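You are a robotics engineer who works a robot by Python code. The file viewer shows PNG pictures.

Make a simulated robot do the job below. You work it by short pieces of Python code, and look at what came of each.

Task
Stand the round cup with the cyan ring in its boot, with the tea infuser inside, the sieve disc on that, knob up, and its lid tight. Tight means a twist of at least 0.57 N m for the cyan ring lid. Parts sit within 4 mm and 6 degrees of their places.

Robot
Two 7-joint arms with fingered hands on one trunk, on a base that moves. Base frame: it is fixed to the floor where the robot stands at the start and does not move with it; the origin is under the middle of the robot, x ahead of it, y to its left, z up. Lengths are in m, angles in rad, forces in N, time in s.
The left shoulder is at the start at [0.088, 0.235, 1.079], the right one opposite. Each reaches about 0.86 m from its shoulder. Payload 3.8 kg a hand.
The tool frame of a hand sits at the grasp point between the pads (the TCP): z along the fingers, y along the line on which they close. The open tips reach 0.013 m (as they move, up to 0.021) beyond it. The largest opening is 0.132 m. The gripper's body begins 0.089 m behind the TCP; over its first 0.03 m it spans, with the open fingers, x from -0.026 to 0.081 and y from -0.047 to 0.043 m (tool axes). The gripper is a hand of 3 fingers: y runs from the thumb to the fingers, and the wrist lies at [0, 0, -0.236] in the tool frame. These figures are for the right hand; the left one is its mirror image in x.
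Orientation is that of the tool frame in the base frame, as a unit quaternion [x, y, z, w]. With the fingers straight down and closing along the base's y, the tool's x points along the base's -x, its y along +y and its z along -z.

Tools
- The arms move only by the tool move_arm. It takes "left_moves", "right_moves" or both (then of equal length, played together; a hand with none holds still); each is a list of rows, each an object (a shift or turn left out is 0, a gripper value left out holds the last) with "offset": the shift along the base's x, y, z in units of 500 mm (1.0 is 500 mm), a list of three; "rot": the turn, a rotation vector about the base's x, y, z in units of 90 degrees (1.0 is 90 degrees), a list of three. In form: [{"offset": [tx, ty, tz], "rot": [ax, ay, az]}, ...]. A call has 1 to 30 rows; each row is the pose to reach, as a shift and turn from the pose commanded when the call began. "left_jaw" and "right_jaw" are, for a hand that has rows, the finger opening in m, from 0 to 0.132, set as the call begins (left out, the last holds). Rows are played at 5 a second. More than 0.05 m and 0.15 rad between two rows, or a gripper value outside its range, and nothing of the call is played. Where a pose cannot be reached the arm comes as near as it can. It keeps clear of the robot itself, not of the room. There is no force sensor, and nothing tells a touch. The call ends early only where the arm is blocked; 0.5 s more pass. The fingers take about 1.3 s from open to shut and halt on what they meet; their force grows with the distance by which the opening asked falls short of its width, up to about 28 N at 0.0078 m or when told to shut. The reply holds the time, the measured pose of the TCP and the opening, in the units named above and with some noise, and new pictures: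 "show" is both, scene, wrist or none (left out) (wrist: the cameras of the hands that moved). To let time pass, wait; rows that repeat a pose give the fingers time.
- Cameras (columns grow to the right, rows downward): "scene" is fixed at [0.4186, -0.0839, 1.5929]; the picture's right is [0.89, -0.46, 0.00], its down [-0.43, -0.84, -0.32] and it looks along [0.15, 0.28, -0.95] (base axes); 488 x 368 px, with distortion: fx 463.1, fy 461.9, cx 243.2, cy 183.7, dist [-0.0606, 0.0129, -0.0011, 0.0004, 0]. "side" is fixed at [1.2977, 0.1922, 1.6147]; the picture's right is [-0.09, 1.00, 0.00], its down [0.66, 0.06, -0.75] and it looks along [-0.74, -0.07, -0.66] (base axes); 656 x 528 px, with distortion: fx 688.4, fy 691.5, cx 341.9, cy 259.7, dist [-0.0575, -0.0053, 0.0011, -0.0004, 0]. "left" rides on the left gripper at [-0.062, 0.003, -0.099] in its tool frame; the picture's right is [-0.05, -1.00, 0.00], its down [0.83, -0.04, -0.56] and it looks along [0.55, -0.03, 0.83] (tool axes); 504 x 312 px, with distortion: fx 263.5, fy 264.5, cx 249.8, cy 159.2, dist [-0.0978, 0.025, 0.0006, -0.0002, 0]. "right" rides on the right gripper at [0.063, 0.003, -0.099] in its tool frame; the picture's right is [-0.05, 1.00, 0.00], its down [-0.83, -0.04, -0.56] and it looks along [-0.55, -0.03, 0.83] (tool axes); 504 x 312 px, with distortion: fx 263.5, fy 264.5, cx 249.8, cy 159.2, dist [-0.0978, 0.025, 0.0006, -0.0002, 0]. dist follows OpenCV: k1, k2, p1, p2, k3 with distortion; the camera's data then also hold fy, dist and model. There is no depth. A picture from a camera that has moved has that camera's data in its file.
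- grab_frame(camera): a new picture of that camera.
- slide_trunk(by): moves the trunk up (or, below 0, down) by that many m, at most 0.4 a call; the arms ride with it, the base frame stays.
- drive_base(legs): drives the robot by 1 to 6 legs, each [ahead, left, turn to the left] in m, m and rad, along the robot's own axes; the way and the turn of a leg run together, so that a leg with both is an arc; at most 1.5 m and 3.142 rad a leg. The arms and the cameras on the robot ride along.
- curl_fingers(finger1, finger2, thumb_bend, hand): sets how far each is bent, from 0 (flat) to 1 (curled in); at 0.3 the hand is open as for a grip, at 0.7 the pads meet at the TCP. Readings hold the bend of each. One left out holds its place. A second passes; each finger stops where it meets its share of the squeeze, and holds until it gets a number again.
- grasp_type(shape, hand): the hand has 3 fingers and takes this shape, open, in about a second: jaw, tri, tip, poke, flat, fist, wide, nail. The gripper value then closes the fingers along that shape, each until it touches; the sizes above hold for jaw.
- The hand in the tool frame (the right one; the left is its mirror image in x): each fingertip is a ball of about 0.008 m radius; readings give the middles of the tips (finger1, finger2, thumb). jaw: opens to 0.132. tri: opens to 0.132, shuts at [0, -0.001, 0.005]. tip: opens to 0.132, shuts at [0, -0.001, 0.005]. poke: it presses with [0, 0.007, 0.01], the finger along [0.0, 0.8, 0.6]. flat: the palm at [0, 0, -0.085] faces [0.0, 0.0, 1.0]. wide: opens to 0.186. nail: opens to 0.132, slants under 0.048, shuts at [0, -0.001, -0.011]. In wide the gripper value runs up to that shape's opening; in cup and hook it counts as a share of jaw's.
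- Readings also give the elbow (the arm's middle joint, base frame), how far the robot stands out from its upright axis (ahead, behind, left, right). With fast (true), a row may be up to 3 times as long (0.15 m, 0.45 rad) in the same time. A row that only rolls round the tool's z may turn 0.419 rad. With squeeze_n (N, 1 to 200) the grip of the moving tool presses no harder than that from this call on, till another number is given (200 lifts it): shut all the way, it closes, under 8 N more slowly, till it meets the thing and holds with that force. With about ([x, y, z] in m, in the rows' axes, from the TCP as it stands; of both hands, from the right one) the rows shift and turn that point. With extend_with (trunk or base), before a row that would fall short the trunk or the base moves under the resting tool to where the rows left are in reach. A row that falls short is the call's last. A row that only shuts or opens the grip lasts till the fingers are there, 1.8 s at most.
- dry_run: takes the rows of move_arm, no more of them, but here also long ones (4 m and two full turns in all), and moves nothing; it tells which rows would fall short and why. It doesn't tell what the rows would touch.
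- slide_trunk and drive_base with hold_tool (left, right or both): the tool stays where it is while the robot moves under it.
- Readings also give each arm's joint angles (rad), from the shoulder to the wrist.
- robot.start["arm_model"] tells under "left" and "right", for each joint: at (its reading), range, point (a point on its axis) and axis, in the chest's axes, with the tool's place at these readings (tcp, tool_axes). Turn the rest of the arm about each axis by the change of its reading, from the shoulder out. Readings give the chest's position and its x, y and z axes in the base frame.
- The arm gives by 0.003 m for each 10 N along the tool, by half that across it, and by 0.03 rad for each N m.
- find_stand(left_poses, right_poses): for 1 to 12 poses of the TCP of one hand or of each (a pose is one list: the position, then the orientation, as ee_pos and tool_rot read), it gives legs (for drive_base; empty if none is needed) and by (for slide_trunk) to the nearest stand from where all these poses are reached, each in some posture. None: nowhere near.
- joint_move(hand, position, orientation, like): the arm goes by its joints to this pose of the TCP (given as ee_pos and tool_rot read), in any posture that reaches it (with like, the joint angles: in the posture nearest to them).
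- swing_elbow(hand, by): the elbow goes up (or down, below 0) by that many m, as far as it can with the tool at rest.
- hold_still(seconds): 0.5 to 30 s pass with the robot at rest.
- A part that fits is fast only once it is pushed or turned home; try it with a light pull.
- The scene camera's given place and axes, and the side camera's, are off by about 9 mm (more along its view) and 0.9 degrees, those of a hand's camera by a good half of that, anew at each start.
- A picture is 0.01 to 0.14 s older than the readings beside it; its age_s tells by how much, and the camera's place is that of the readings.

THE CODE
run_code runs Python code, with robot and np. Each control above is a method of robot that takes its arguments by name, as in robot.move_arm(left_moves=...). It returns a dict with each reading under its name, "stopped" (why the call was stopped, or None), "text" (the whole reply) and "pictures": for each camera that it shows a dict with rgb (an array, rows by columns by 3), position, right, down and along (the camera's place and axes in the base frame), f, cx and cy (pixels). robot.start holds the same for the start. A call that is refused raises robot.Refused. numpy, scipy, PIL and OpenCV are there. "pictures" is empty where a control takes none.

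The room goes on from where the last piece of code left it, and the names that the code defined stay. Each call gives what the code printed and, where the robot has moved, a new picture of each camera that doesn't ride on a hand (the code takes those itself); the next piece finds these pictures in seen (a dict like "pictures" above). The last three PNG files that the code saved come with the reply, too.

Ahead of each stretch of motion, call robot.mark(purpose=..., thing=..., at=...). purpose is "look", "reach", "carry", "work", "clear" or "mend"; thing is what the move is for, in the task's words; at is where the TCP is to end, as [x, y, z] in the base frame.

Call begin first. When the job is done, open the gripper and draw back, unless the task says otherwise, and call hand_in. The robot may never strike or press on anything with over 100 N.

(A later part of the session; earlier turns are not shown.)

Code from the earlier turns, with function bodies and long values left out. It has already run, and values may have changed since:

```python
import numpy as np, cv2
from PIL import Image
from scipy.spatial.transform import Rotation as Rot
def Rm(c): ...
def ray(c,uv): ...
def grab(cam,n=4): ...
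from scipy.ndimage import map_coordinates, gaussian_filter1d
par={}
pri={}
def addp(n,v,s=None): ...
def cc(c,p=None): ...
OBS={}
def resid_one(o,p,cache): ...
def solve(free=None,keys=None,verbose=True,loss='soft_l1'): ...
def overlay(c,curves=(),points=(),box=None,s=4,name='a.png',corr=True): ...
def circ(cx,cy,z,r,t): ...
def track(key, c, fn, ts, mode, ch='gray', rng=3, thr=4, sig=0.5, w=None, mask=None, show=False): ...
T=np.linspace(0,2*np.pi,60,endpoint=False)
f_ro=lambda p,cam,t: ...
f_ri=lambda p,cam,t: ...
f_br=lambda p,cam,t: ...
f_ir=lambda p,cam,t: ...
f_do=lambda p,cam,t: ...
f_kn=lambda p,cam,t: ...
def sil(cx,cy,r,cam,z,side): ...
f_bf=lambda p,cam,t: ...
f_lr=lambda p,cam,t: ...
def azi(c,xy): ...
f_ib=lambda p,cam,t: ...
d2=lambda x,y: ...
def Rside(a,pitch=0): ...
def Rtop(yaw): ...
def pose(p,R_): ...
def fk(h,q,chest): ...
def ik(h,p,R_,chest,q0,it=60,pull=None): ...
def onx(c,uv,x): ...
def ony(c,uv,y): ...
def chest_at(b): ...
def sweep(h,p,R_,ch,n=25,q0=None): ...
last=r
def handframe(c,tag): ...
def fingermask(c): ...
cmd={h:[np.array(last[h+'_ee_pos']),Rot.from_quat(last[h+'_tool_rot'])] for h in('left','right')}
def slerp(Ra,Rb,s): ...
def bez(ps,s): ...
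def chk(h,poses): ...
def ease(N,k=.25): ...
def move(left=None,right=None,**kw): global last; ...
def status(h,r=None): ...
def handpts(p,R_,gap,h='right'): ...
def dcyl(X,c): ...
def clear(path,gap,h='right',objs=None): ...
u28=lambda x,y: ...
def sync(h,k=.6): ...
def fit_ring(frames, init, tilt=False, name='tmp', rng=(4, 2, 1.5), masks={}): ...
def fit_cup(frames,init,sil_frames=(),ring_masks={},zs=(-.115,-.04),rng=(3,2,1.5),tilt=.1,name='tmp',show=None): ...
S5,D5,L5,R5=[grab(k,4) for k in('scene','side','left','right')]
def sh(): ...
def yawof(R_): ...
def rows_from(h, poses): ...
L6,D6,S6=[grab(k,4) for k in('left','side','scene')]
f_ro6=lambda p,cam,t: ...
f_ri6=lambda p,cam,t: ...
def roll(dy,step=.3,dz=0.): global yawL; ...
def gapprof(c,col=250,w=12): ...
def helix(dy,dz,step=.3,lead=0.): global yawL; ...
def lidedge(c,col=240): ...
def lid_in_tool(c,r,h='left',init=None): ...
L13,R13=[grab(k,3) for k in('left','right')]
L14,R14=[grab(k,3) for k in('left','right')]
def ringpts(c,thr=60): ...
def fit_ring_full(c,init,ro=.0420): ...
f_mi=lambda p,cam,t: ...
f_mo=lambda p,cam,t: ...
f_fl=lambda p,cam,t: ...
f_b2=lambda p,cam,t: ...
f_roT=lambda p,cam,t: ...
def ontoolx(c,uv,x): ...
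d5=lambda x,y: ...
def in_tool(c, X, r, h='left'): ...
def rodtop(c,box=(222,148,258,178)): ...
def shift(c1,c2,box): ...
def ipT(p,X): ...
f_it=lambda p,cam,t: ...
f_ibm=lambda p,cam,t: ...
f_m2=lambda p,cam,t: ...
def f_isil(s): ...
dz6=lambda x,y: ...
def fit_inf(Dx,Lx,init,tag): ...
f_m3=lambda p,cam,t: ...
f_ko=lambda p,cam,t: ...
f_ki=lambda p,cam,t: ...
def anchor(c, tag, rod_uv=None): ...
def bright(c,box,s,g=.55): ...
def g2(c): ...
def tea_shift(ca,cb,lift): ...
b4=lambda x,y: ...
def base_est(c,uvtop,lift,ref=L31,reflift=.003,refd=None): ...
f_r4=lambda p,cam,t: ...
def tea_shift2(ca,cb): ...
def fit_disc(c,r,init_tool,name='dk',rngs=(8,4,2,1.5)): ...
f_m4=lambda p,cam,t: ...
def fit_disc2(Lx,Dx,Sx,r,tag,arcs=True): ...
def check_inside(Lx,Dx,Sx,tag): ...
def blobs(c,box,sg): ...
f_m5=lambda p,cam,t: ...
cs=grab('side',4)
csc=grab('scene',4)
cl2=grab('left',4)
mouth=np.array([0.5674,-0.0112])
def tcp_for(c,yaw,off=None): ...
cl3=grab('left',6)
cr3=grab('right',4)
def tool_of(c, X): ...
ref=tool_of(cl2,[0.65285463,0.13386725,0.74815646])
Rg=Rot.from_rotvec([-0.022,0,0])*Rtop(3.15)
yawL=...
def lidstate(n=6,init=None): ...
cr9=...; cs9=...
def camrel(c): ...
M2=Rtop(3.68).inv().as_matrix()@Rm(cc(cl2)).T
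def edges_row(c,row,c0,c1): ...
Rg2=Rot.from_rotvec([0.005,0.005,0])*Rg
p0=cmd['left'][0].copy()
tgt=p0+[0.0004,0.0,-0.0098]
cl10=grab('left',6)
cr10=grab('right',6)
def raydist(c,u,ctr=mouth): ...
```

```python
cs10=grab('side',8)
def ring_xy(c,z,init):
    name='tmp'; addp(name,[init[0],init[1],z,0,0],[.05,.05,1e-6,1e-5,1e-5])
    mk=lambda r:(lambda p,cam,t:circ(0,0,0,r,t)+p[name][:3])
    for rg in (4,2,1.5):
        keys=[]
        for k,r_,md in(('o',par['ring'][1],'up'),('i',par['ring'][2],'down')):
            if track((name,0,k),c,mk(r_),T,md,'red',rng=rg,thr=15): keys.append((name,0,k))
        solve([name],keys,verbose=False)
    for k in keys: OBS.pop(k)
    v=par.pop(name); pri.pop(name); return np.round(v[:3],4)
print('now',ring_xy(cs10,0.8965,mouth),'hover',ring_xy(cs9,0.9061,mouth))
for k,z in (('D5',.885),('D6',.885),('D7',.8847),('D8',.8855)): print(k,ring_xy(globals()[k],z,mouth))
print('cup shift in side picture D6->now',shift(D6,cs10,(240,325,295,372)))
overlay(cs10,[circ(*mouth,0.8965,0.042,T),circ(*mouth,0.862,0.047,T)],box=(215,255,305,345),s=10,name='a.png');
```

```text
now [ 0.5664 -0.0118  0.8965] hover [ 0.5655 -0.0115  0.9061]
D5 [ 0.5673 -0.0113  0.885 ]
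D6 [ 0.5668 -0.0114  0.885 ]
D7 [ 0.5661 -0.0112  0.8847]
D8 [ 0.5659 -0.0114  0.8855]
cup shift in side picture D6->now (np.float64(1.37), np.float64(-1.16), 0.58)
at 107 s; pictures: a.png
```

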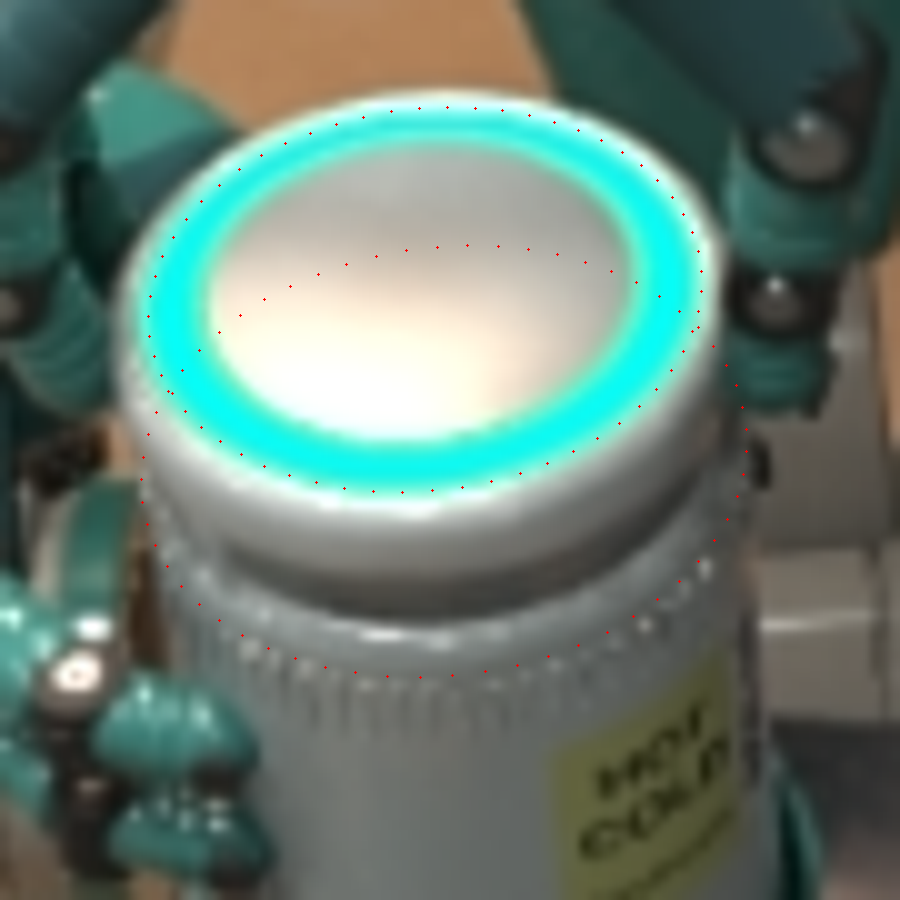

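```python
p0=cmd['left'][0].copy(); tgt=p0+[0.0,0.0004,-0.0082]
r=move(left=[(p0+(tgt-p0)*s,Rg2) for s in (.4,.75,1.)])
def look(tag=''):
    cl=grab('left',4); a,n,v=camrel(cl); cr=grab('right',4)
    print(tag,'lid',np.round(v,4),'in tool',np.round((M2@(a-ref)+[-0.0013,-0.0025,-0.0014])*1e3,2),np.round((M2@n)[:2],4),'edge',[round(lidedge(cr,k),1) for k in (170,215,262,310)],'ribs',shift(cr10,cr,(150,125,340,190)))
    return cl,cr
cl11,cr11=look()
print('R5',[round(lidedge(R5,k),1) for k in (170,215,262,310)],'R13',[round(lidedge(R13,k),1) for k in (262,310)],'ribs R5->now',shift(R5,cr11,(150,125,340,190)))
Image.fromarray(np.hstack([cl11['rgb'],cr11['rgb']])).resize((1512,468),Image.BICUBIC).save('a.png')
```

```text
stopped: None t 108.3
left pos [ 0.5691 -0.0112  0.889 ] err mm [ 0.4 -0.1  4.2] rot err [-0.005  -0.0011 -0.0004] gap 0.089 q [2.143, 0.965, -1.466, 1.909, -1.361, 1.424, 2.822] elbow [0.4489, 0.2656, 1.1537]
right pos [ 0.5658 -0.0149  0.8251] err mm [-0.3  0.3  2. ] rot err [ 0.0049  0.0036 -0.0037] gap 0.0792 q [0.504, 0.393, -0.721, 2.142, -0.414, -0.422, 2.241] elbow [0.2845, -0.4553, 0.7552]
 lid [ 0.5677 -0.0125  0.8961  0.0071 -0.0002] in tool [-1.52  0.49 -7.62] [-0.0036  0.0334] edge [np.float64(76.6), np.float64(101.2), np.float64(95.0), np.float64(93.9)] ribs (np.float64(0.03), np.float64(-0.01), 0.99)
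R5 [np.float64(96.8), np.float64(97.5), np.float64(95.0), np.float64(89.7)] R13 [np.float64(76.8), np.float64(71.9)] ribs R5->now (np.int64(0), np.int64(-8), np.float32(0.81104))
at 108 s; pictures: scene, side, a.png
```

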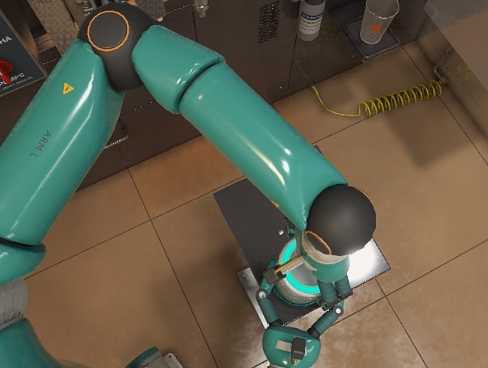

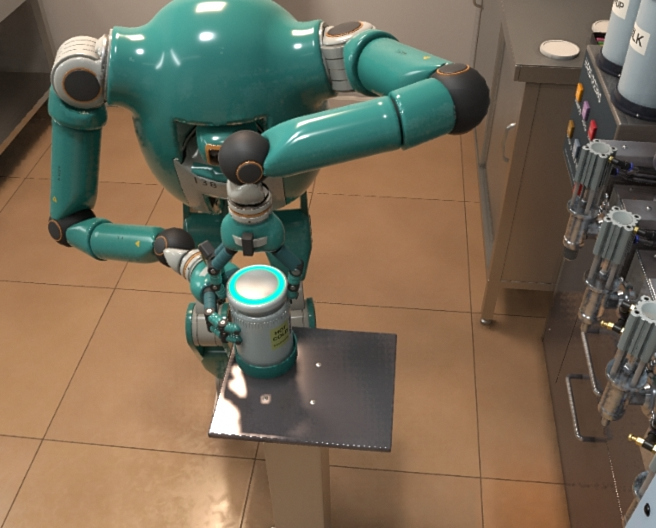

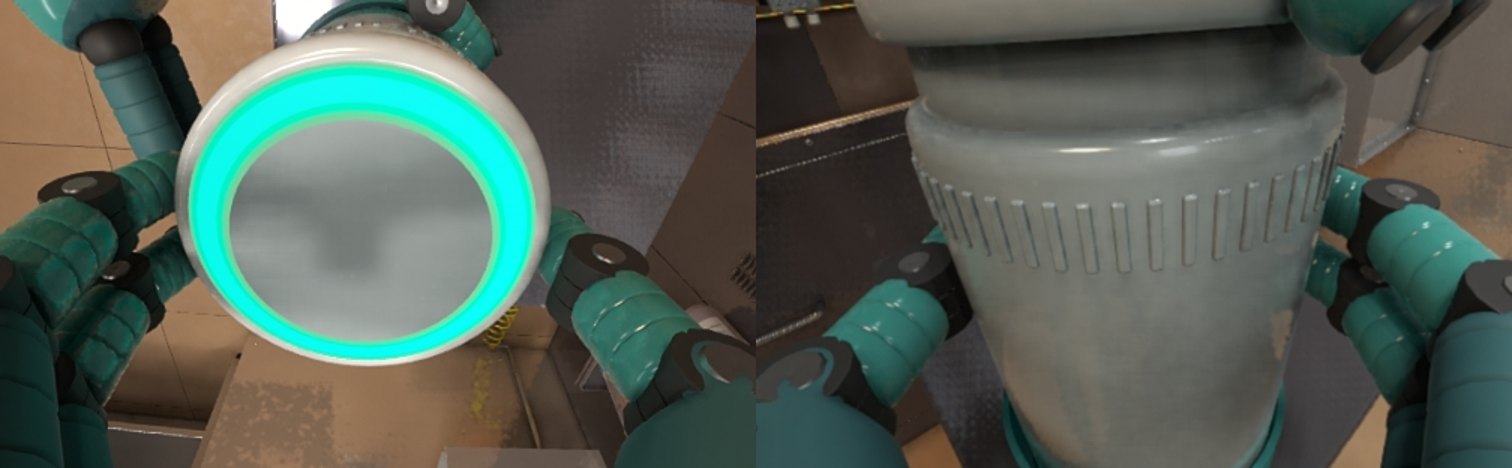

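```python
cs11=grab('side',10)
print('now',ring_xy(cs11,0.8961,mouth))
for row in (2,5,8,12): 
    x=edges_row(cr11,row,60,85); print('lid',row,round(x,1),raydist(cr11,(x,row)))
for row in (84,90,96):
    x=edges_row(cr11,row,94,110); print('body',row,round(x,1),raydist(cr11,(x,row)))
# cup silhouettes in the side camera: now and when the lid was first closed
def sidey(c,row,c0,c1):
    x=edges_row(c,row,c0,c1); return round(x,2),raydist(c,(x,row))
for k in ('D6','cs','cs10','cs11'):
    c=globals()[k]; print(k,[sidey(c,row,286,297) for row in (318,326,334)])
Image.fromarray(np.hstack([D6['rgb'][255:365,215:305],cs['rgb'][255:365,215:305],cs11['rgb'][255:365,215:305]])).resize((1620,660),Image.BICUBIC).save('a.png')
Image.fromarray(np.vstack([cr10['rgb'][:110,50:450],cr11['rgb'][:110,50:450]])).resize((1600,880),Image.BICUBIC).save('b.png')
```

```text
now [ 0.5667 -0.0122  0.8961]
lid 2 65.1 (46.76, 0.8863, array([-0.99,  0.14]))
lid 5 66.5 (46.69, 0.8856, array([-0.99,  0.14]))
lid 8 67.5 (46.71, 0.885, array([-0.99,  0.14]))
lid 12 69.7 (46.53, 0.884, array([-0.99,  0.14]))
body 84 99.4 (45.54, 0.8656, array([-0.99,  0.15]))
body 90 101.0 (45.68, 0.864, array([-0.99,  0.15]))
body 96 102.4 (45.87, 0.8623, array([-0.99,  0.15]))
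D6 [(np.float64(289.72), (45.4, 0.8158, array([-0.21,  0.98]))), (np.float64(289.61), (44.21, 0.7971, array([-0.21,  0.98]))), (np.float64(293.12), (48.9, 0.7776, array([-0.2 ,  0.98])))]
cs [(np.float64(290.28), (46.3, 0.8158, array([-0.2 ,  0.98]))), (np.float64(290.54), (45.7, 0.797, array([-0.21,  0.98]))), (np.float64(291.89), (46.89, 0.7777, array([-0.2 ,  0.98])))]
cs10 [(np.float64(290.34), (46.39, 0.8158, array([-0.2 ,  0.98]))), (np.float64(290.57), (45.76, 0.797, array([-0.21,  0.98]))), (np.float64(291.87), (46.87, 0.7777, array([-0.2 ,  0.98])))]
cs11 [(np.float64(290.34), (46.38, 0.8158, array([-0.2 ,  0.98]))), (np.float64(290.39), (45.47, 0.797, array([-0.21,  0.98]))), (np.float64(291.88), (46.87, 0.7777, array([-0.2 ,  0.98])))]
at 108 s; pictures: a.png, b.png
```

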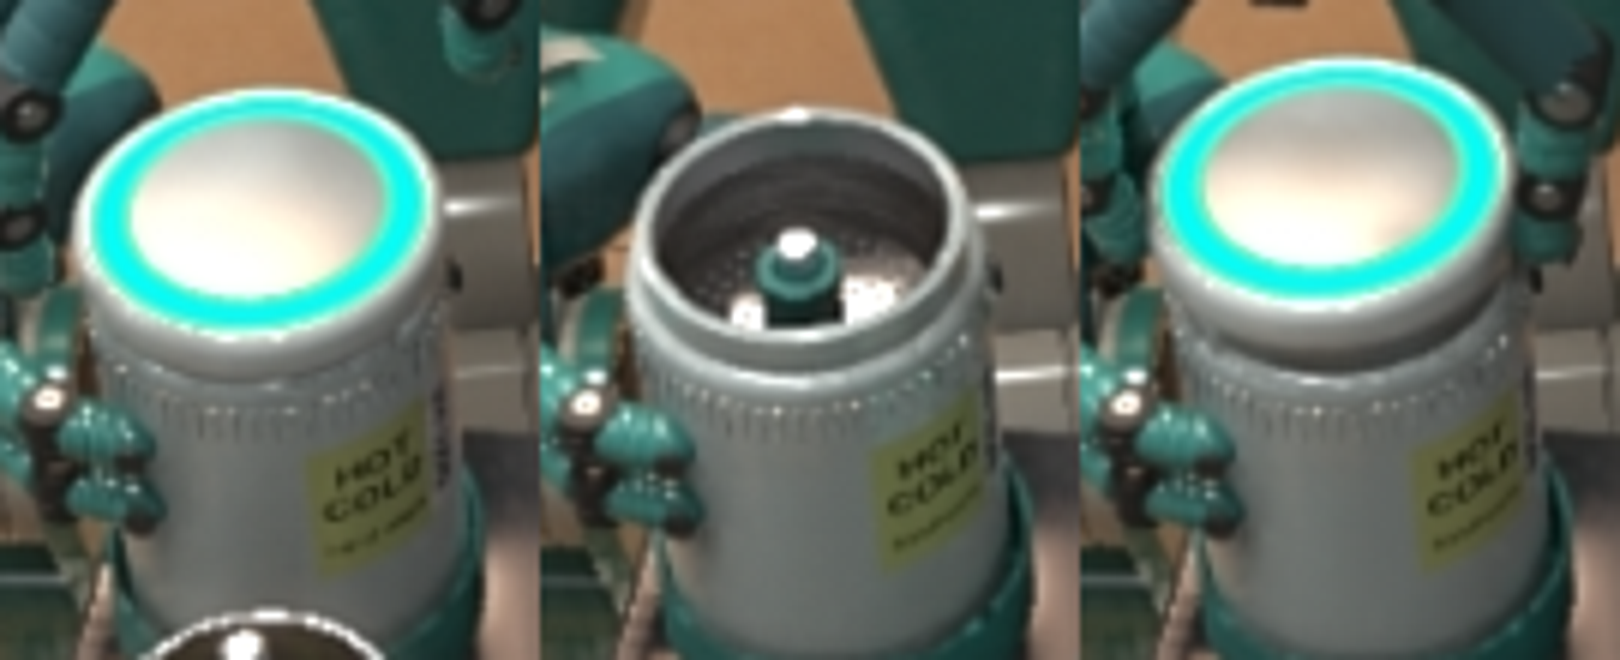

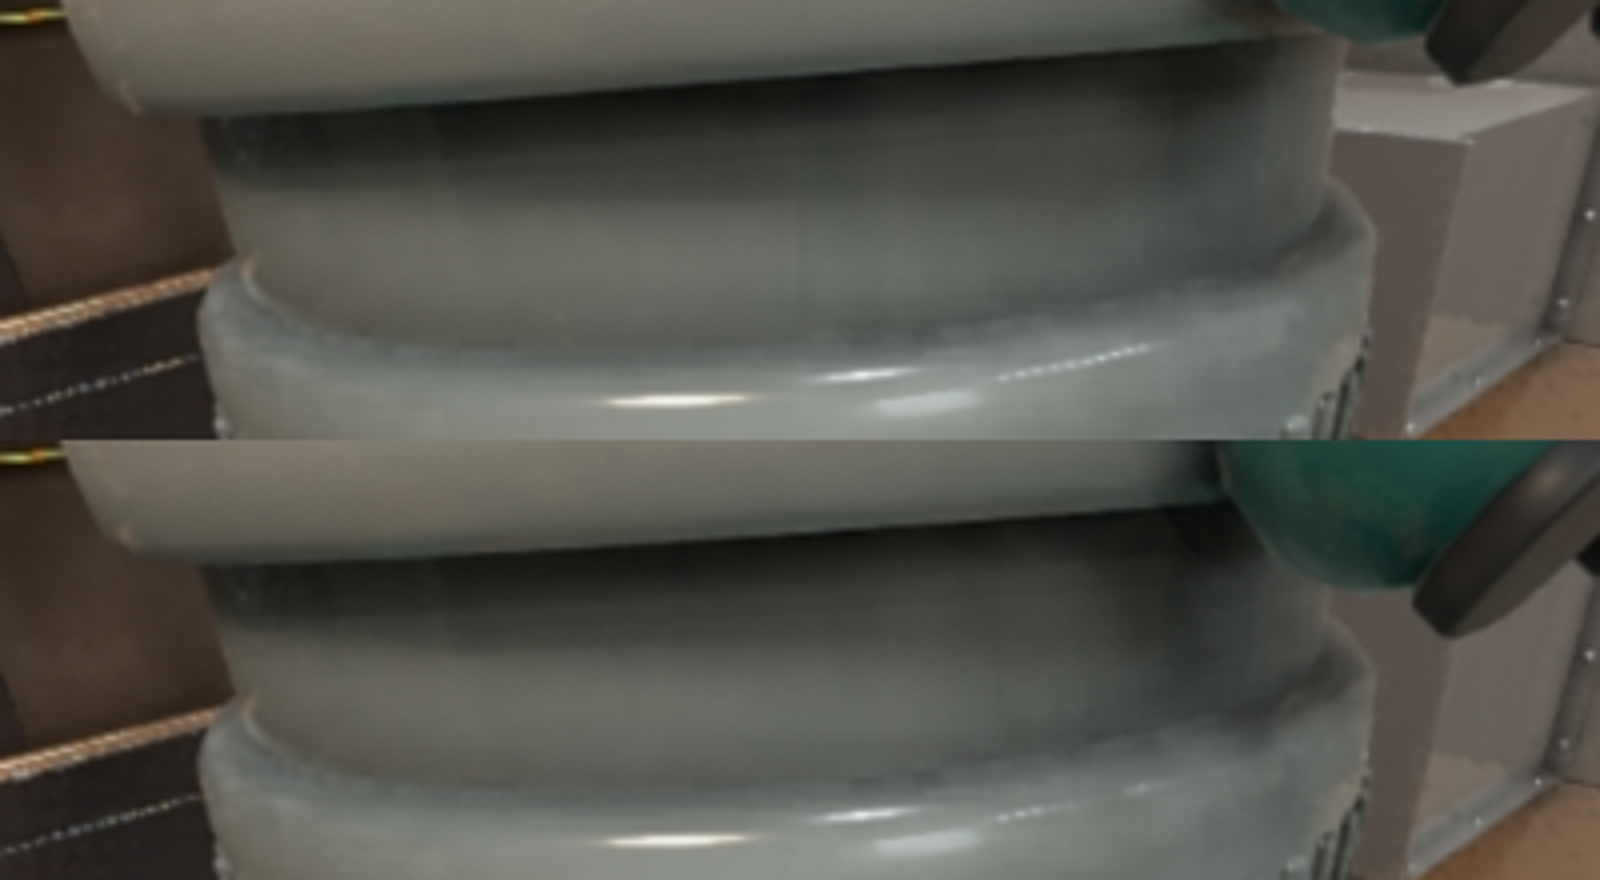

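```python
def rimfit(c,z,r0,mode,ch='green',t=T,thr=6):
    name='tmp'; addp(name,[mouth[0],mouth[1],r0],[.01,.01,.005])
    fn=lambda p,cam,t:circ(p[name][0],p[name][1],z,p[name][2],t)
    for rg in (2,1.5,1.2):
        ok=track((name,0),c,fn,t,mode,ch,rng=rg,thr=thr); solve([name],[(name,0)],verbose=False)
    rr=resid_one(OBS[(name,0)],par,{}); OBS.pop((name,0)); v=par.pop(name); pri.pop(name); return np.round(v,4),len(rr),round(float(np.sqrt((rr**2).mean())),2)
for k in ('cs','D43','D42','D40'):
    print(k,rimfit(globals()[k],0.8805,0.0388,'up'))
for k in ('csc','S43','S38'):
    print(k,rimfit(globals()[k],0.8805,0.0388,'up'))
print('cl3',rimfit(cl3,0.8805,0.0388,'up'))
for k,z in (('S5',.885),('S6',.885)): 
    try: print(k,ring_xy(globals()[k],z,mouth))
    except Exception as ex: print(k,ex)
```

```text
cs (array([ 0.5677, -0.0111,  0.0381]), 54, 0.15)
D43 (array([ 0.5677, -0.0111,  0.0381]), 54, 0.15)
D42 (array([ 0.5675, -0.0111,  0.0382]), 48, 0.28)
D40 (array([ 0.5676, -0.0111,  0.0385]), 30, 0.34)
csc (array([ 0.5672, -0.0114,  0.0386]), 60, 0.21)
S43 (array([ 0.5672, -0.0114,  0.0386]), 60, 0.21)
S38 (array([ 0.5688, -0.011 ,  0.04  ]), 36, 0.49)
cl3 (array([ 0.5672, -0.0111,  0.0381]), 35, 0.14)
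S5 [ 0.5678 -0.0111  0.885 ]
S6 [ 0.5672 -0.0115  0.885 ]
at 108 s; pictures: none, as the robot has not moved
```

```python
robot.mark(purpose='mend',thing='cyan ring lid',at=[0.5687,-0.0095,0.8845])
p0=cmd['left'][0].copy()
r=move(left=[(p0+[0,0.0005,0.0014],Rg2),(p0+[0,0.0011,0.0018],Rg2),(p0+[0,0.0017,0.0018],Rg2)])
cl12,cr12=look(); cs12=grab('side',8); print(ring_xy(cs12,camrel(cl12)[2][2],mouth))
for row in (5,8): 
    x=edges_row(cr12,row,60,85); print('lid',row,round(x,1),raydist(cr12,(x,row)))
x=edges_row(cr12,90,94,110); print('body',round(x,1),raydist(cr12,(x,90)))
Image.fromarray(np.vstack([cr11['rgb'][:110,50:450],cr12['rgb'][:110,50:450]])).resize((1200,660),Image.BICUBIC).save('b.png')
```

```text
stopped: None t 109.4
left pos [ 0.5689 -0.0103  0.8885] err mm [ 0.2 -0.9  1.9] rot err [-0.003   0.0009 -0.0005] gap 0.0888 q [2.143, 0.967, -1.466, 1.909, -1.36, 1.428, 2.82] elbow [0.4476, 0.266, 1.1569]
right pos [ 0.5658 -0.0148  0.8252] err mm [-0.3  0.4  2.1] rot err [0.0036 0.003  0.0014] gap 0.0792 q [0.504, 0.393, -0.721, 2.142, -0.414, -0.422, 2.239] elbow [0.2845, -0.4553, 0.7552]
 lid [ 0.568  -0.0116  0.8963  0.0012  0.0017] in tool [-1.7   1.04 -7.86] [-0.0051  0.0288] edge [np.float64(76.4), np.float64(101.2), np.float64(95.0), np.float64(93.8)] ribs (np.float64(-0.09), np.float64(-0.09), 0.98)
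[ 0.5667 -0.0117  0.8963]
lid 5 65.8 (46.87, 0.8856, array([-0.99,  0.14]))
lid 8 66.6 (46.93, 0.885, array([-0.99,  0.14]))
body 101.1 (45.69, 0.8639, array([-0.99,  0.15]))
at 109 s; pictures: scene, side, b.png
```

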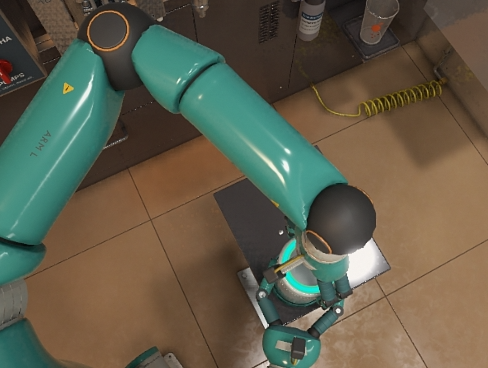

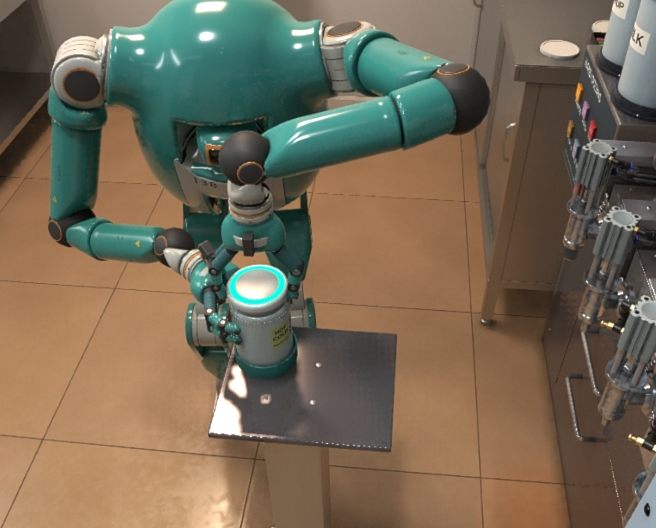

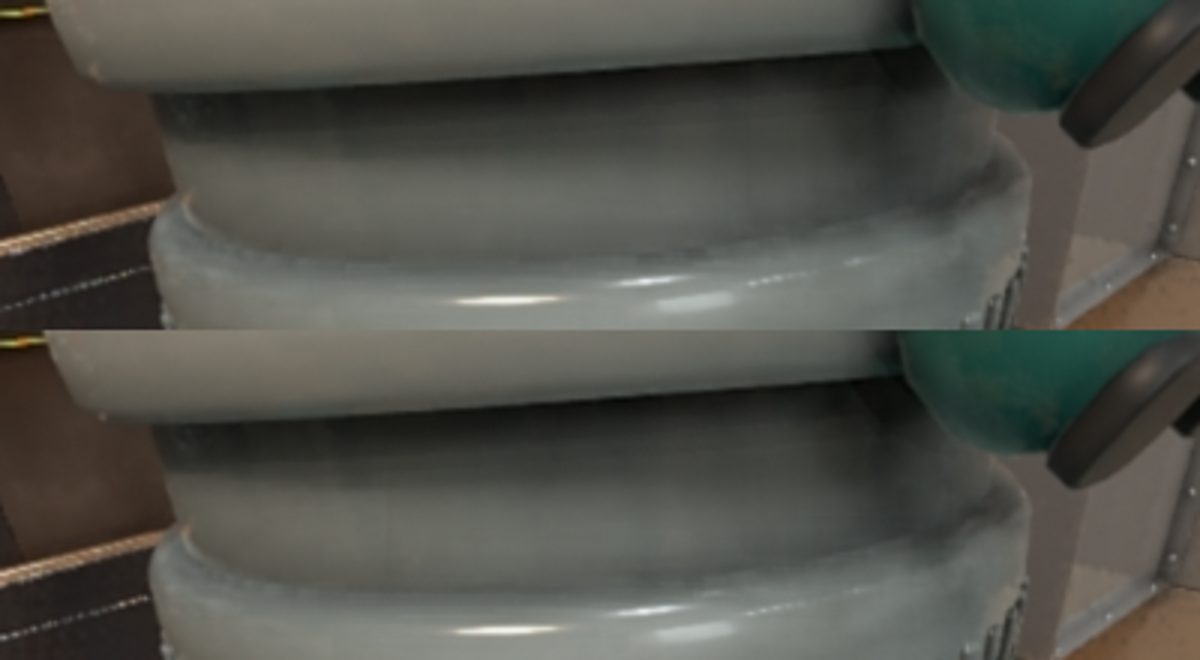

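```python
p0=cmd['left'][0].copy()
r=move(left=[(p0+[0.0002,0.0006,0],Rg2),(p0+[0.0004,0.0013,-0.0004],Rg2)])
def lateral(cl,cr):
    cs=grab('side',8); z=camrel(cl)[2][2]; print('side',ring_xy(cs,z,mouth))
    rows=[int(max(3,5+(0.8963-z)/0.00024+k)) for k in (0,3)]
    for row in rows:
        x=edges_row(cr,row,60,96); print('lid',row,round(x,1),raydist(cr,(x,row)))
    x=edges_row(cr,96,96,110); print('body',round(x,1),raydist(cr,(x,96)))
    return cs
cl13,cr13=look(); cs13=lateral(cl13,cr13)
Image.fromarray(np.vstack([cr12['rgb'][:110,50:450],cr13['rgb'][:110,50:450]])).resize((1200,660),Image.BICUBIC).save('b.png')
```

```text
stopped: None t 110.3
left pos [ 0.5685 -0.0079  0.8888] err mm [-0.6  0.2  2.6] rot err [-0.003   0.0009 -0.0005] gap 0.0879 q [2.14, 0.97, -1.466, 1.911, -1.361, 1.424, 2.819] elbow [0.4481, 0.2674, 1.1579]
right pos [ 0.5656 -0.0144  0.8252] err mm [-0.5  0.8  2.1] rot err [ 0.0036  0.003  -0.0024] gap 0.0792 q [0.506, 0.391, -0.723, 2.14, -0.414, -0.422, 2.239] elbow [0.2845, -0.4553, 0.7552]
 lid [ 0.5667 -0.0105  0.8958  0.0044  0.0008] in tool [-1.84  1.65 -8.49] [-0.0061  0.0305] edge [np.float64(76.6), np.float64(101.2), np.float64(95.0), np.float64(93.6)] ribs (np.float64(-0.6), np.float64(-0.22), 0.95)
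side [ 0.5661 -0.0112  0.8958]
lid 6 65.5 (47.32, 0.8854, array([-0.99,  0.13]))
lid 9 66.9 (47.24, 0.8847, array([-0.99,  0.14]))
body 102.1 (46.25, 0.8624, array([-0.99,  0.15]))
at 110 s; pictures: scene, side, b.png
```

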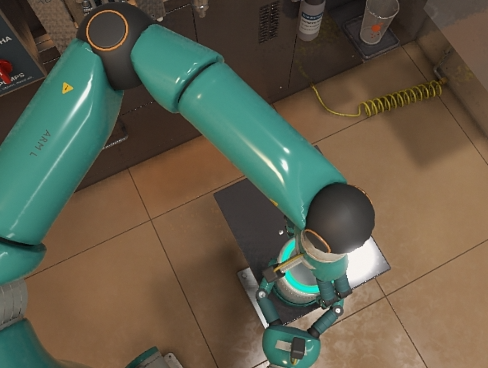

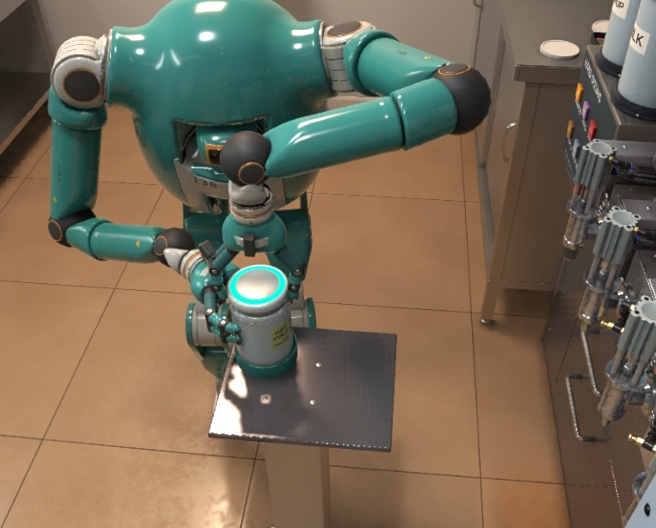

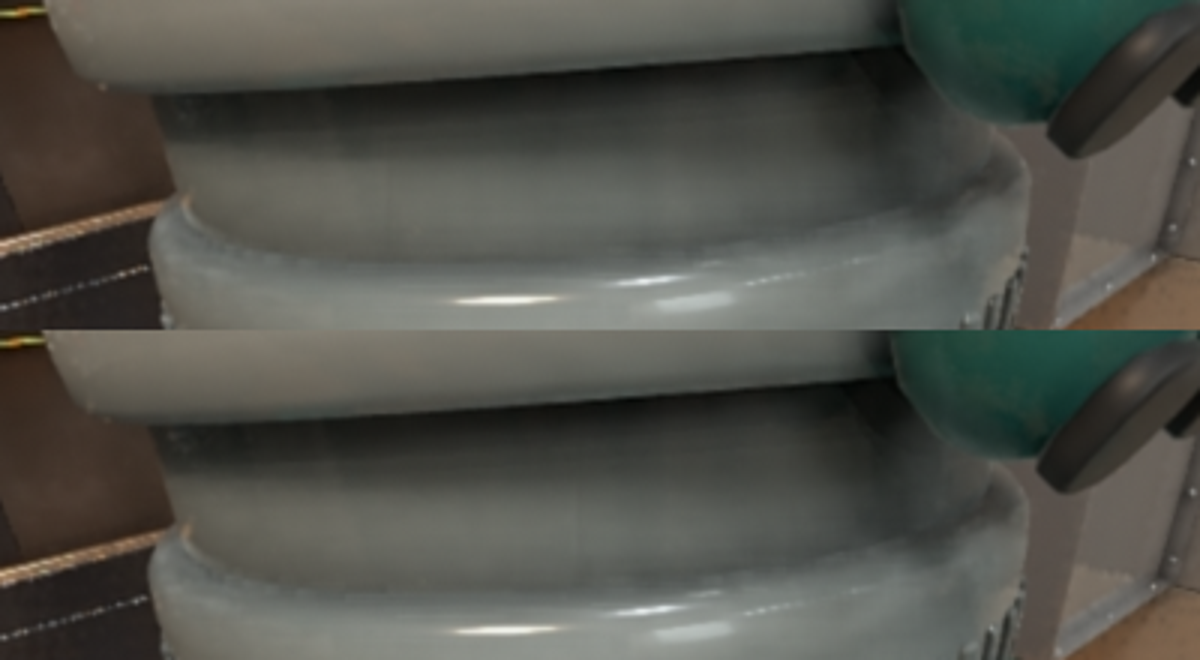

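```python
p0=cmd['left'][0].copy()
r=move(left=[(p0+[0,-0.0003,0.0028],Rg2)])
cl14,cr14=look(); cs14=lateral(cl14,cr14)
for k in ('cs','cs13','cs14'):
    print(k,shift(cs,globals()[k],(243,322,292,360)))
Image.fromarray(np.vstack([cr13['rgb'][:110,50:450],cr14['rgb'][:110,50:450]])).resize((1200,660),Image.BICUBIC).save('b.png')
```

```text
stopped: None t 111.0
left pos [ 0.5689 -0.0079  0.8877] err mm [-0.2  0.5 -1.3] rot err [-0.001   0.0009 -0.0005] gap 0.0887 q [2.142, 0.97, -1.464, 1.911, -1.358, 1.428, 2.817] elbow [0.4437, 0.2648, 1.1575]
right pos [ 0.5657 -0.0152  0.8245] err mm [-0.4 -0.   1.4] rot err [0.0036 0.003  0.0014] gap 0.0792 q [0.506, 0.391, -0.723, 2.142, -0.414, -0.422, 2.239] elbow [0.2845, -0.4553, 0.7552]
 lid [ 0.5671 -0.0105  0.8974  0.0013  0.0009] in tool [-1.8   1.49 -7.48] [-0.0052  0.0287] edge [np.float64(76.3), np.float64(101.0), np.float64(94.6), np.float64(93.2)] ribs (np.float64(-0.63), np.float64(-0.45), 0.94)
side [ 0.5676 -0.0103  0.8974]
lid 3 65.5 (47.79, 0.8864, array([-0.99,  0.14]))
lid 3 65.5 (47.79, 0.8864, array([-0.99,  0.14]))
body 102.3 (46.95, 0.8629, array([-0.99,  0.15]))
cs (np.float64(0.01), np.float64(0.01), 1.0)
cs13 (np.float64(0.26), np.float64(0.06), 0.96)
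cs14 (np.float64(0.72), np.float64(-0.11), 0.97)
at 111 s; pictures: scene, side, b.png
```

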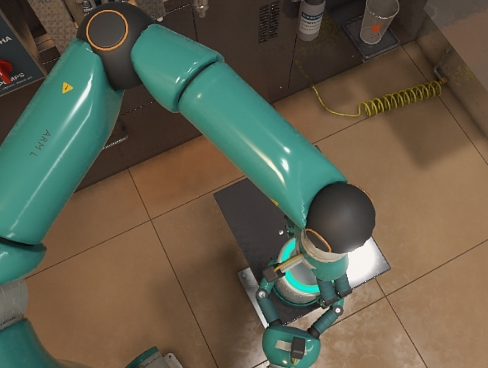

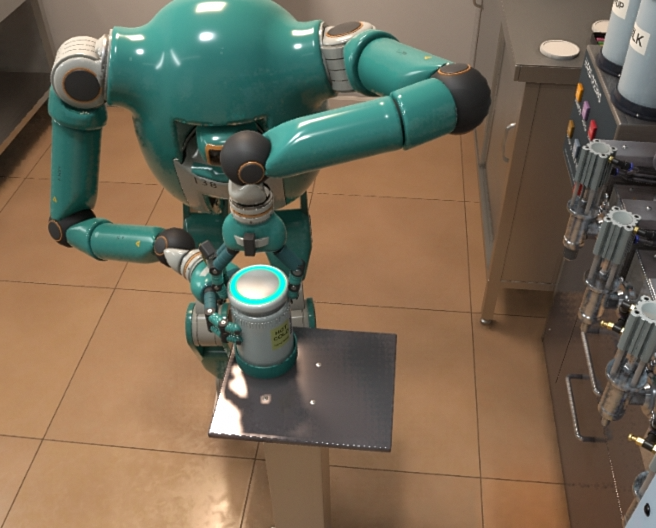

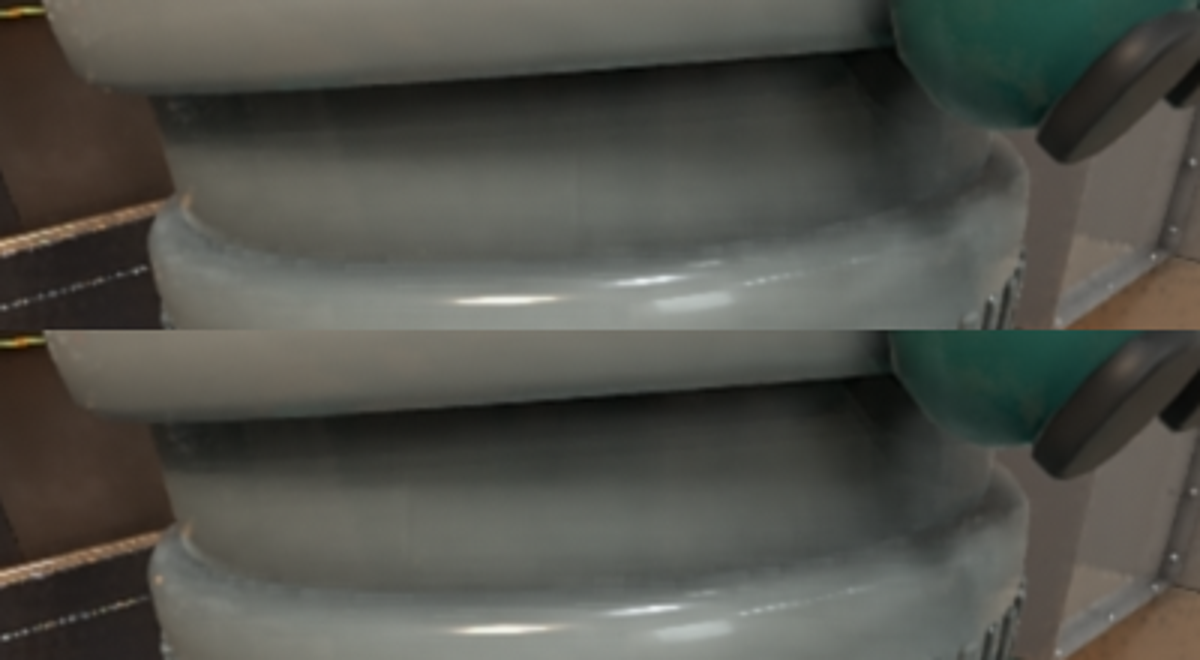

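```python
cs14b=grab('side',10); csc14=grab('scene',10)
for nm,bx in dict(label=(266,322,291,352),boot=(240,360,296,378),rfing=(208,312,243,342),rhand=(192,245,228,295),table=(300,355,330,410),ribs=(236,318,268,330)).items():
    print(nm,[tuple(float(x) for x in shift(cs,globals()[k],bx)) for k in ('cs10','cs11','cs12','cs13','cs14','cs14b')])
print('lid',[tuple(float(x) for x in shift(cs11,globals()[k],(232,268,284,312))) for k in ('cs10','cs11','cs12','cs13','cs14','cs14b')])
print('scene rhand',shift(csc,csc14,(265,325,320,360)))
def bottom(c,col):
    g=c['img'].mean(2)[:,col-4:col+5].mean(1); d=gaussian_filter1d(g,1,order=1); i=6+np.argmin(d[6:80]); a,b,e=d[i-1:i+2]; return round(float(i+.5*(a-e)/(a-2*b+e)),2)
for k in ('cr10','cr11','cr12','cr13','cr14','R14','R13','R11'): print(k,[bottom(globals()[k],col) for col in (120,170,220,270,320)])
print('bg',[tuple(float(x) for x in shift(cr10,globals()[k],(430,60,490,110))) for k in ('cr11','cr12','cr13','cr14')])
Image.fromarray(np.vstack([cr3['rgb'][:110,50:450],cr14['rgb'][:110,50:450],R14['rgb'][:110,50:450]])).resize((1200,990),Image.BICUBIC).save('b.png')
```

```text
label [(-0.02, 0.03, 0.98), (-0.03, 0.02, 0.99), (-0.0, 0.02, 0.98), (0.25, 0.07, 0.94), (0.69, -0.12, 0.94), (0.69, -0.12, 0.94)]
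boot [(-0.1, 0.04, 1.0), (-0.09, 0.02, 1.0), (-0.1, 0.03, 1.0), (-0.06, -0.0, 1.0), (-0.06, 0.02, 1.0), (-0.06, 0.02, 1.0)]
rfing [(0.0, 0.09, 0.97), (-0.03, 0.09, 0.97), (0.03, 0.06, 0.97), (0.26, 0.02, 0.95), (0.43, 0.02, 0.94), (0.43, 0.02, 0.94)]
rhand [(-0.31, 0.07, 0.78), (-0.36, -0.0, 0.78), (-0.29, -0.01, 0.79), (-0.06, 0.04, 0.8), (0.09, 0.12, 0.8), (0.09, 0.12, 0.8)]
table [(-5.58, 6.43, 0.09), (-5.49, 5.74, 0.08), (-5.48, 5.74, 0.08), (-5.47, 5.67, 0.08), (-5.48, 5.73, 0.09), (-5.47, 5.74, 0.09)]
ribs [(0.03, 0.13, 0.94), (-0.01, 0.1, 0.94), (0.07, 0.13, 0.93), (0.33, -0.03, 0.89), (0.72, 0.02, 0.9), (0.72, 0.02, 0.9)]
lid [(0.09, -0.31, 0.99), (-0.01, 0.03, 1.0), (0.23, -0.01, 1.0), (0.65, -0.05, 0.99), (0.88, -0.06, 1.0), (0.88, -0.06, 1.0)]
scene rhand (np.float64(-0.19), np.float64(-0.37), 0.95)
cr10 [27.76, 24.61, 20.62, 16.62, 12.81]
cr11 [30.16, 27.8, 24.79, 21.17, 17.73]
cr12 [30.31, 27.73, 24.48, 20.77, 16.85]
cr13 [30.71, 28.02, 24.8, 20.99, 17.1]
cr14 [29.82, 26.97, 23.74, 19.96, 16.02]
R14 [49.54, 47.59, 43.78, 38.99, 33.14]
R13 [58.31, 12.94, 79.17, 76.01, 70.66]
R11 [75.67, 80.68, 79.32, 76.09, 70.68]
bg [(0.04, 0.05, 0.99), (0.05, 0.1, 0.98), (0.12, 0.36, 0.95), (0.5, 0.24, 0.95)]
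at 111 s; pictures: b.png
```

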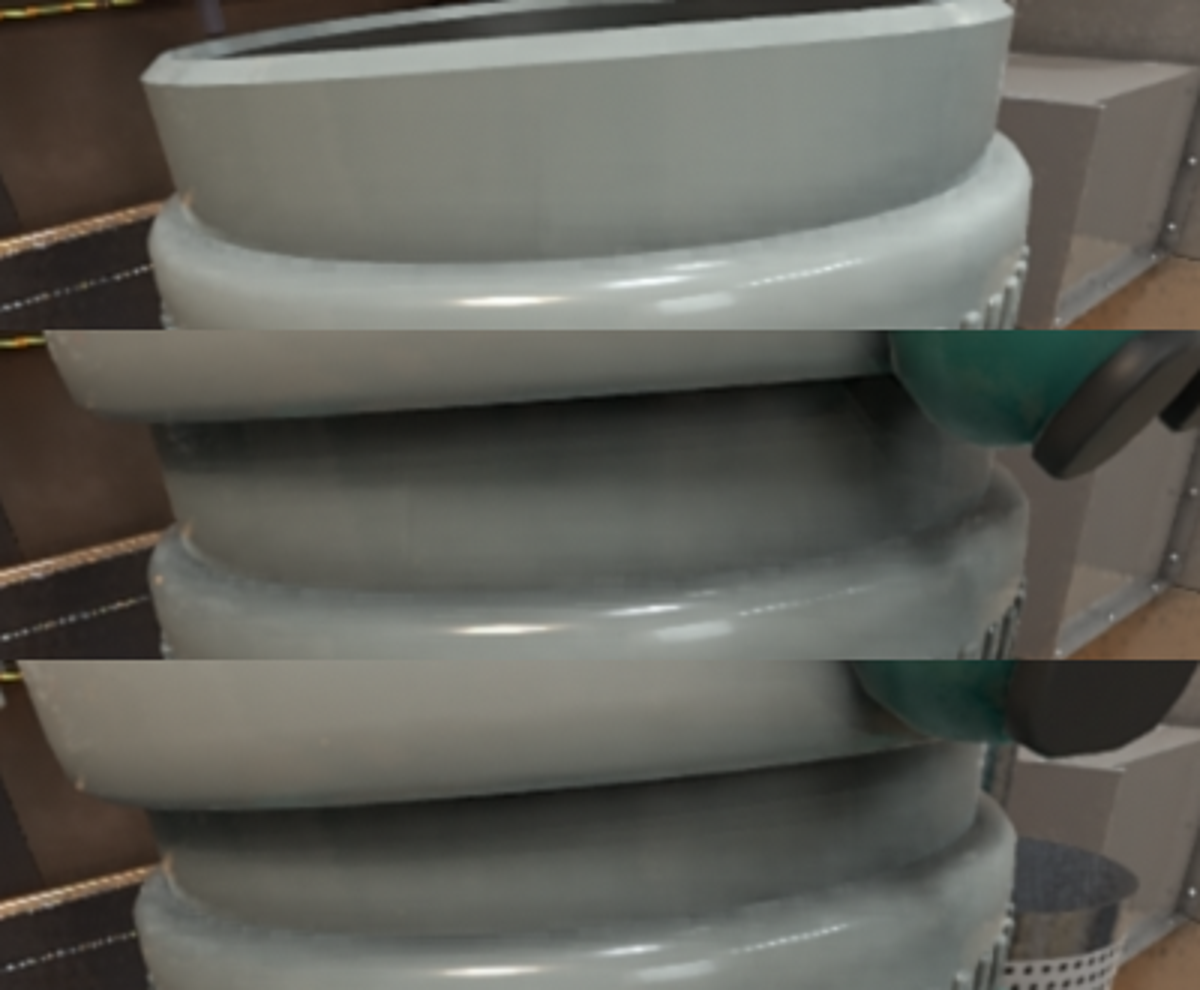

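```python
def turn_about(ctr_tool,dy,n,shift_=np.zeros(3),lead=None,**kw):
    # turn about the vertical through a point given in the tool frame, with a shift spread over the rows
    global yawL
    p0,R0=cmd['left'][0].copy(),cmd['left'][1]; c0=p0+R0.apply(ctr_tool); pth=[]
    for i in range(1,n+1):
        s=i/n; R_=Rot.from_rotvec([0,0,dy*s])*R0
        sh=np.array(shift_)*s if lead is None else np.array(lead)+(np.array(shift_)-np.array(lead))*s
        pth.append((c0+sh-R_.apply(ctr_tool),R_))
    r=move(left=pth,**kw); yawL+=dy; return r
robot.mark(purpose='work',thing='cyan ring lid',at=[0.5687,-0.0098,0.882])
r=turn_about(np.array([-0.0018,0.0006,-0.008]),-0.42,3,shift_=[0,-0.0015,-0.003],lead=[0,-0.0015,-0.002])
cl15,cr15=look(); print([bottom(cr15,col) for col in (120,170,220,270,320)]); cs15=grab('side',8)
print('cup',shift(cs,cs15,(236,318,268,330)),'lid',shift(cs11,cs15,(232,268,284,312)))
Image.fromarray(np.hstack([cl15['rgb'],cr15['rgb']])).resize((1512,468),Image.BICUBIC).save('a.png')
```

```text
stopped: None t 112.1
left pos [ 0.5721 -0.012   0.887 ] err mm [ 2.9 -1.3  1. ] rot err [ 0.0011 -0.0027  0.0128] gap 0.0873 q [2.129, 0.955, -1.456, 1.897, -1.367, 1.438, 2.412] elbow [0.4502, 0.2631, 1.1543]
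right pos [ 0.5652 -0.0157  0.8244] err mm [-0.9 -0.5  1.3] rot err [ 0.0023  0.0024 -0.01  ] gap 0.0788 q [0.496, 0.38, -0.721, 2.142, -0.426, -0.426, 2.236] elbow [0.2836, -0.4557, 0.7533]
 lid [ 0.5675 -0.0114  0.894  -0.0019  0.0018] in tool [-3.89  0.3  -7.59] [-0.0014  0.022 ] edge [np.float64(77.0), np.float64(101.2), np.float64(55.6), np.float64(93.2)] ribs (np.float64(-3.21), np.float64(0.34), 0.78)
[38.49, 36.27, 32.98, 57.66, 29.57]
cup (np.float64(0.11), np.float64(-0.4), 0.77) lid (np.float64(0.62), np.float64(0.92), 0.83)
at 112 s; pictures: scene, side, a.png
```

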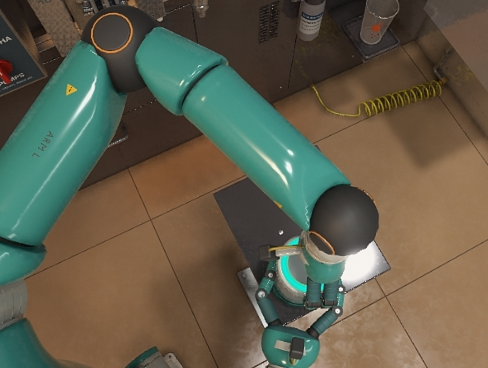

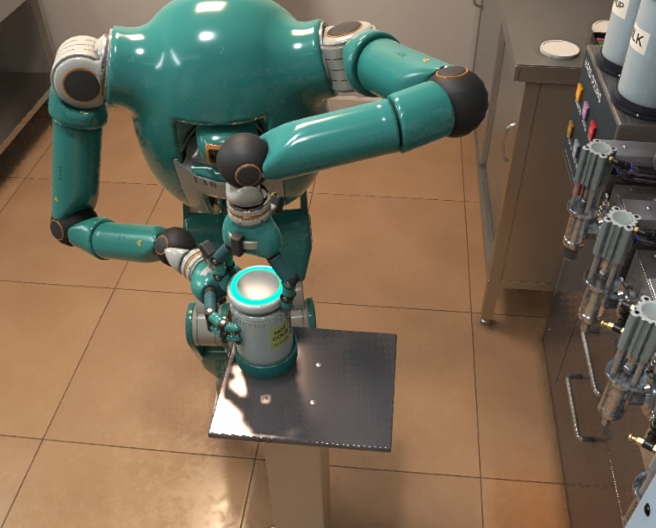

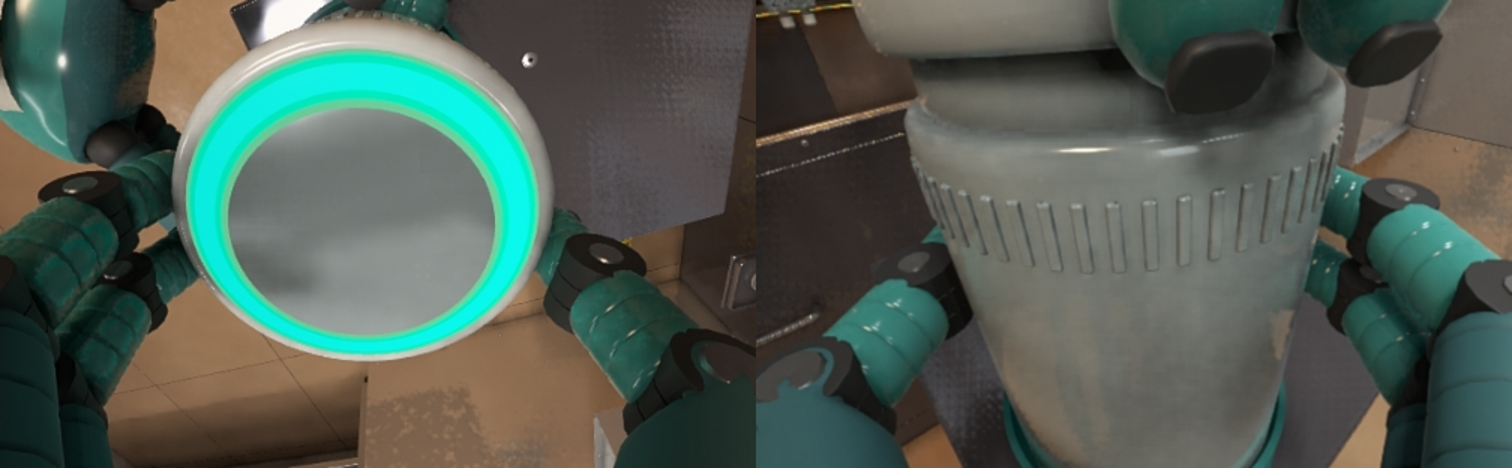

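```python
robot.mark(purpose='mend',thing='cyan ring lid',at=[0.5680,-0.0122,0.886])
p0,R0=cmd['left'][0].copy(),cmd['left'][1]
tgt=np.array([0.5678,-0.0120,0.8868]); R1=Rtop(3.17)
pth=[(p0+[0,0,0.0005],R0)]+[(p0+(tgt-p0)*s,slerp(R0,R1,s)) for s in (.33,.66,1.)]
r=move(left=pth,left_jaw=0.106); yawL=3.17
cl16,cr16=look(); print([bottom(cr16,col) for col in (120,170,220,270,320)]); cs16=grab('side',8)
print('cup',shift(cs,cs16,(236,318,268,330)), ring_xy(cs16,camrel(cl16)[2][2],mouth), last['left_fingertips'])
Image.fromarray(np.hstack([cl16['rgb'],cr16['rgb']])).resize((1512,468),Image.BICUBIC).save('a.png')
for k in ['L6','L7','L8','L9','L10','L11','L13','L14','L15','cl14','cl15']:
    c=globals()[k]; print(k,round(float(np.degrees(np.arctan2(c['right'][1],c['right'][0]))),1))
```

```text
stopped: None t 114.4
left pos [ 0.5666 -0.012   0.8863] err mm [-1.2  0.  -0.5] rot err [-0.      0.      0.0076] gap 0.1023 q [2.15, 0.955, -1.477, 1.915, -1.368, 1.429, 2.862] elbow [0.4494, 0.2618, 1.1575]
right pos [ 0.5654 -0.0156  0.824 ] err mm [-0.7 -0.4  0.9] rot err [ 0.0049  0.0036 -0.0037] gap 0.0788 q [0.499, 0.387, -0.721, 2.14, -0.419, -0.422, 2.239] elbow [0.286, -0.455, 0.7562]
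 lid [ 0.5673 -0.0106  0.8945  0.0006  0.0044] in tool [-0.38 -1.57 -7.74] [0.0027 0.0098] edge [np.float64(76.7), np.float64(101.1), np.float64(95.0), np.float64(93.9)] ribs (np.float64(-1.62), np.float64(-0.11), 0.93)
[38.33, 36.24, 33.04, 29.35, 24.98]
cup (np.float64(0.16), np.float64(-0.05), 0.87) [ 0.5665 -0.0106  0.8945] [[-0.0123, 0.061, 0.0053], [0.0106, 0.0609, 0.0048], [0.0, -0.062, 0.0036]]
L6 129.6
L7 129.8
L8 -140.6
L9 85.2
L10 85.2
L11 -137.3
L13 -137.3
L14 -102.8
L15 -106.4
cl14 93.5
cl15 70.2
at 114 s; pictures: scene, side, a.png
```

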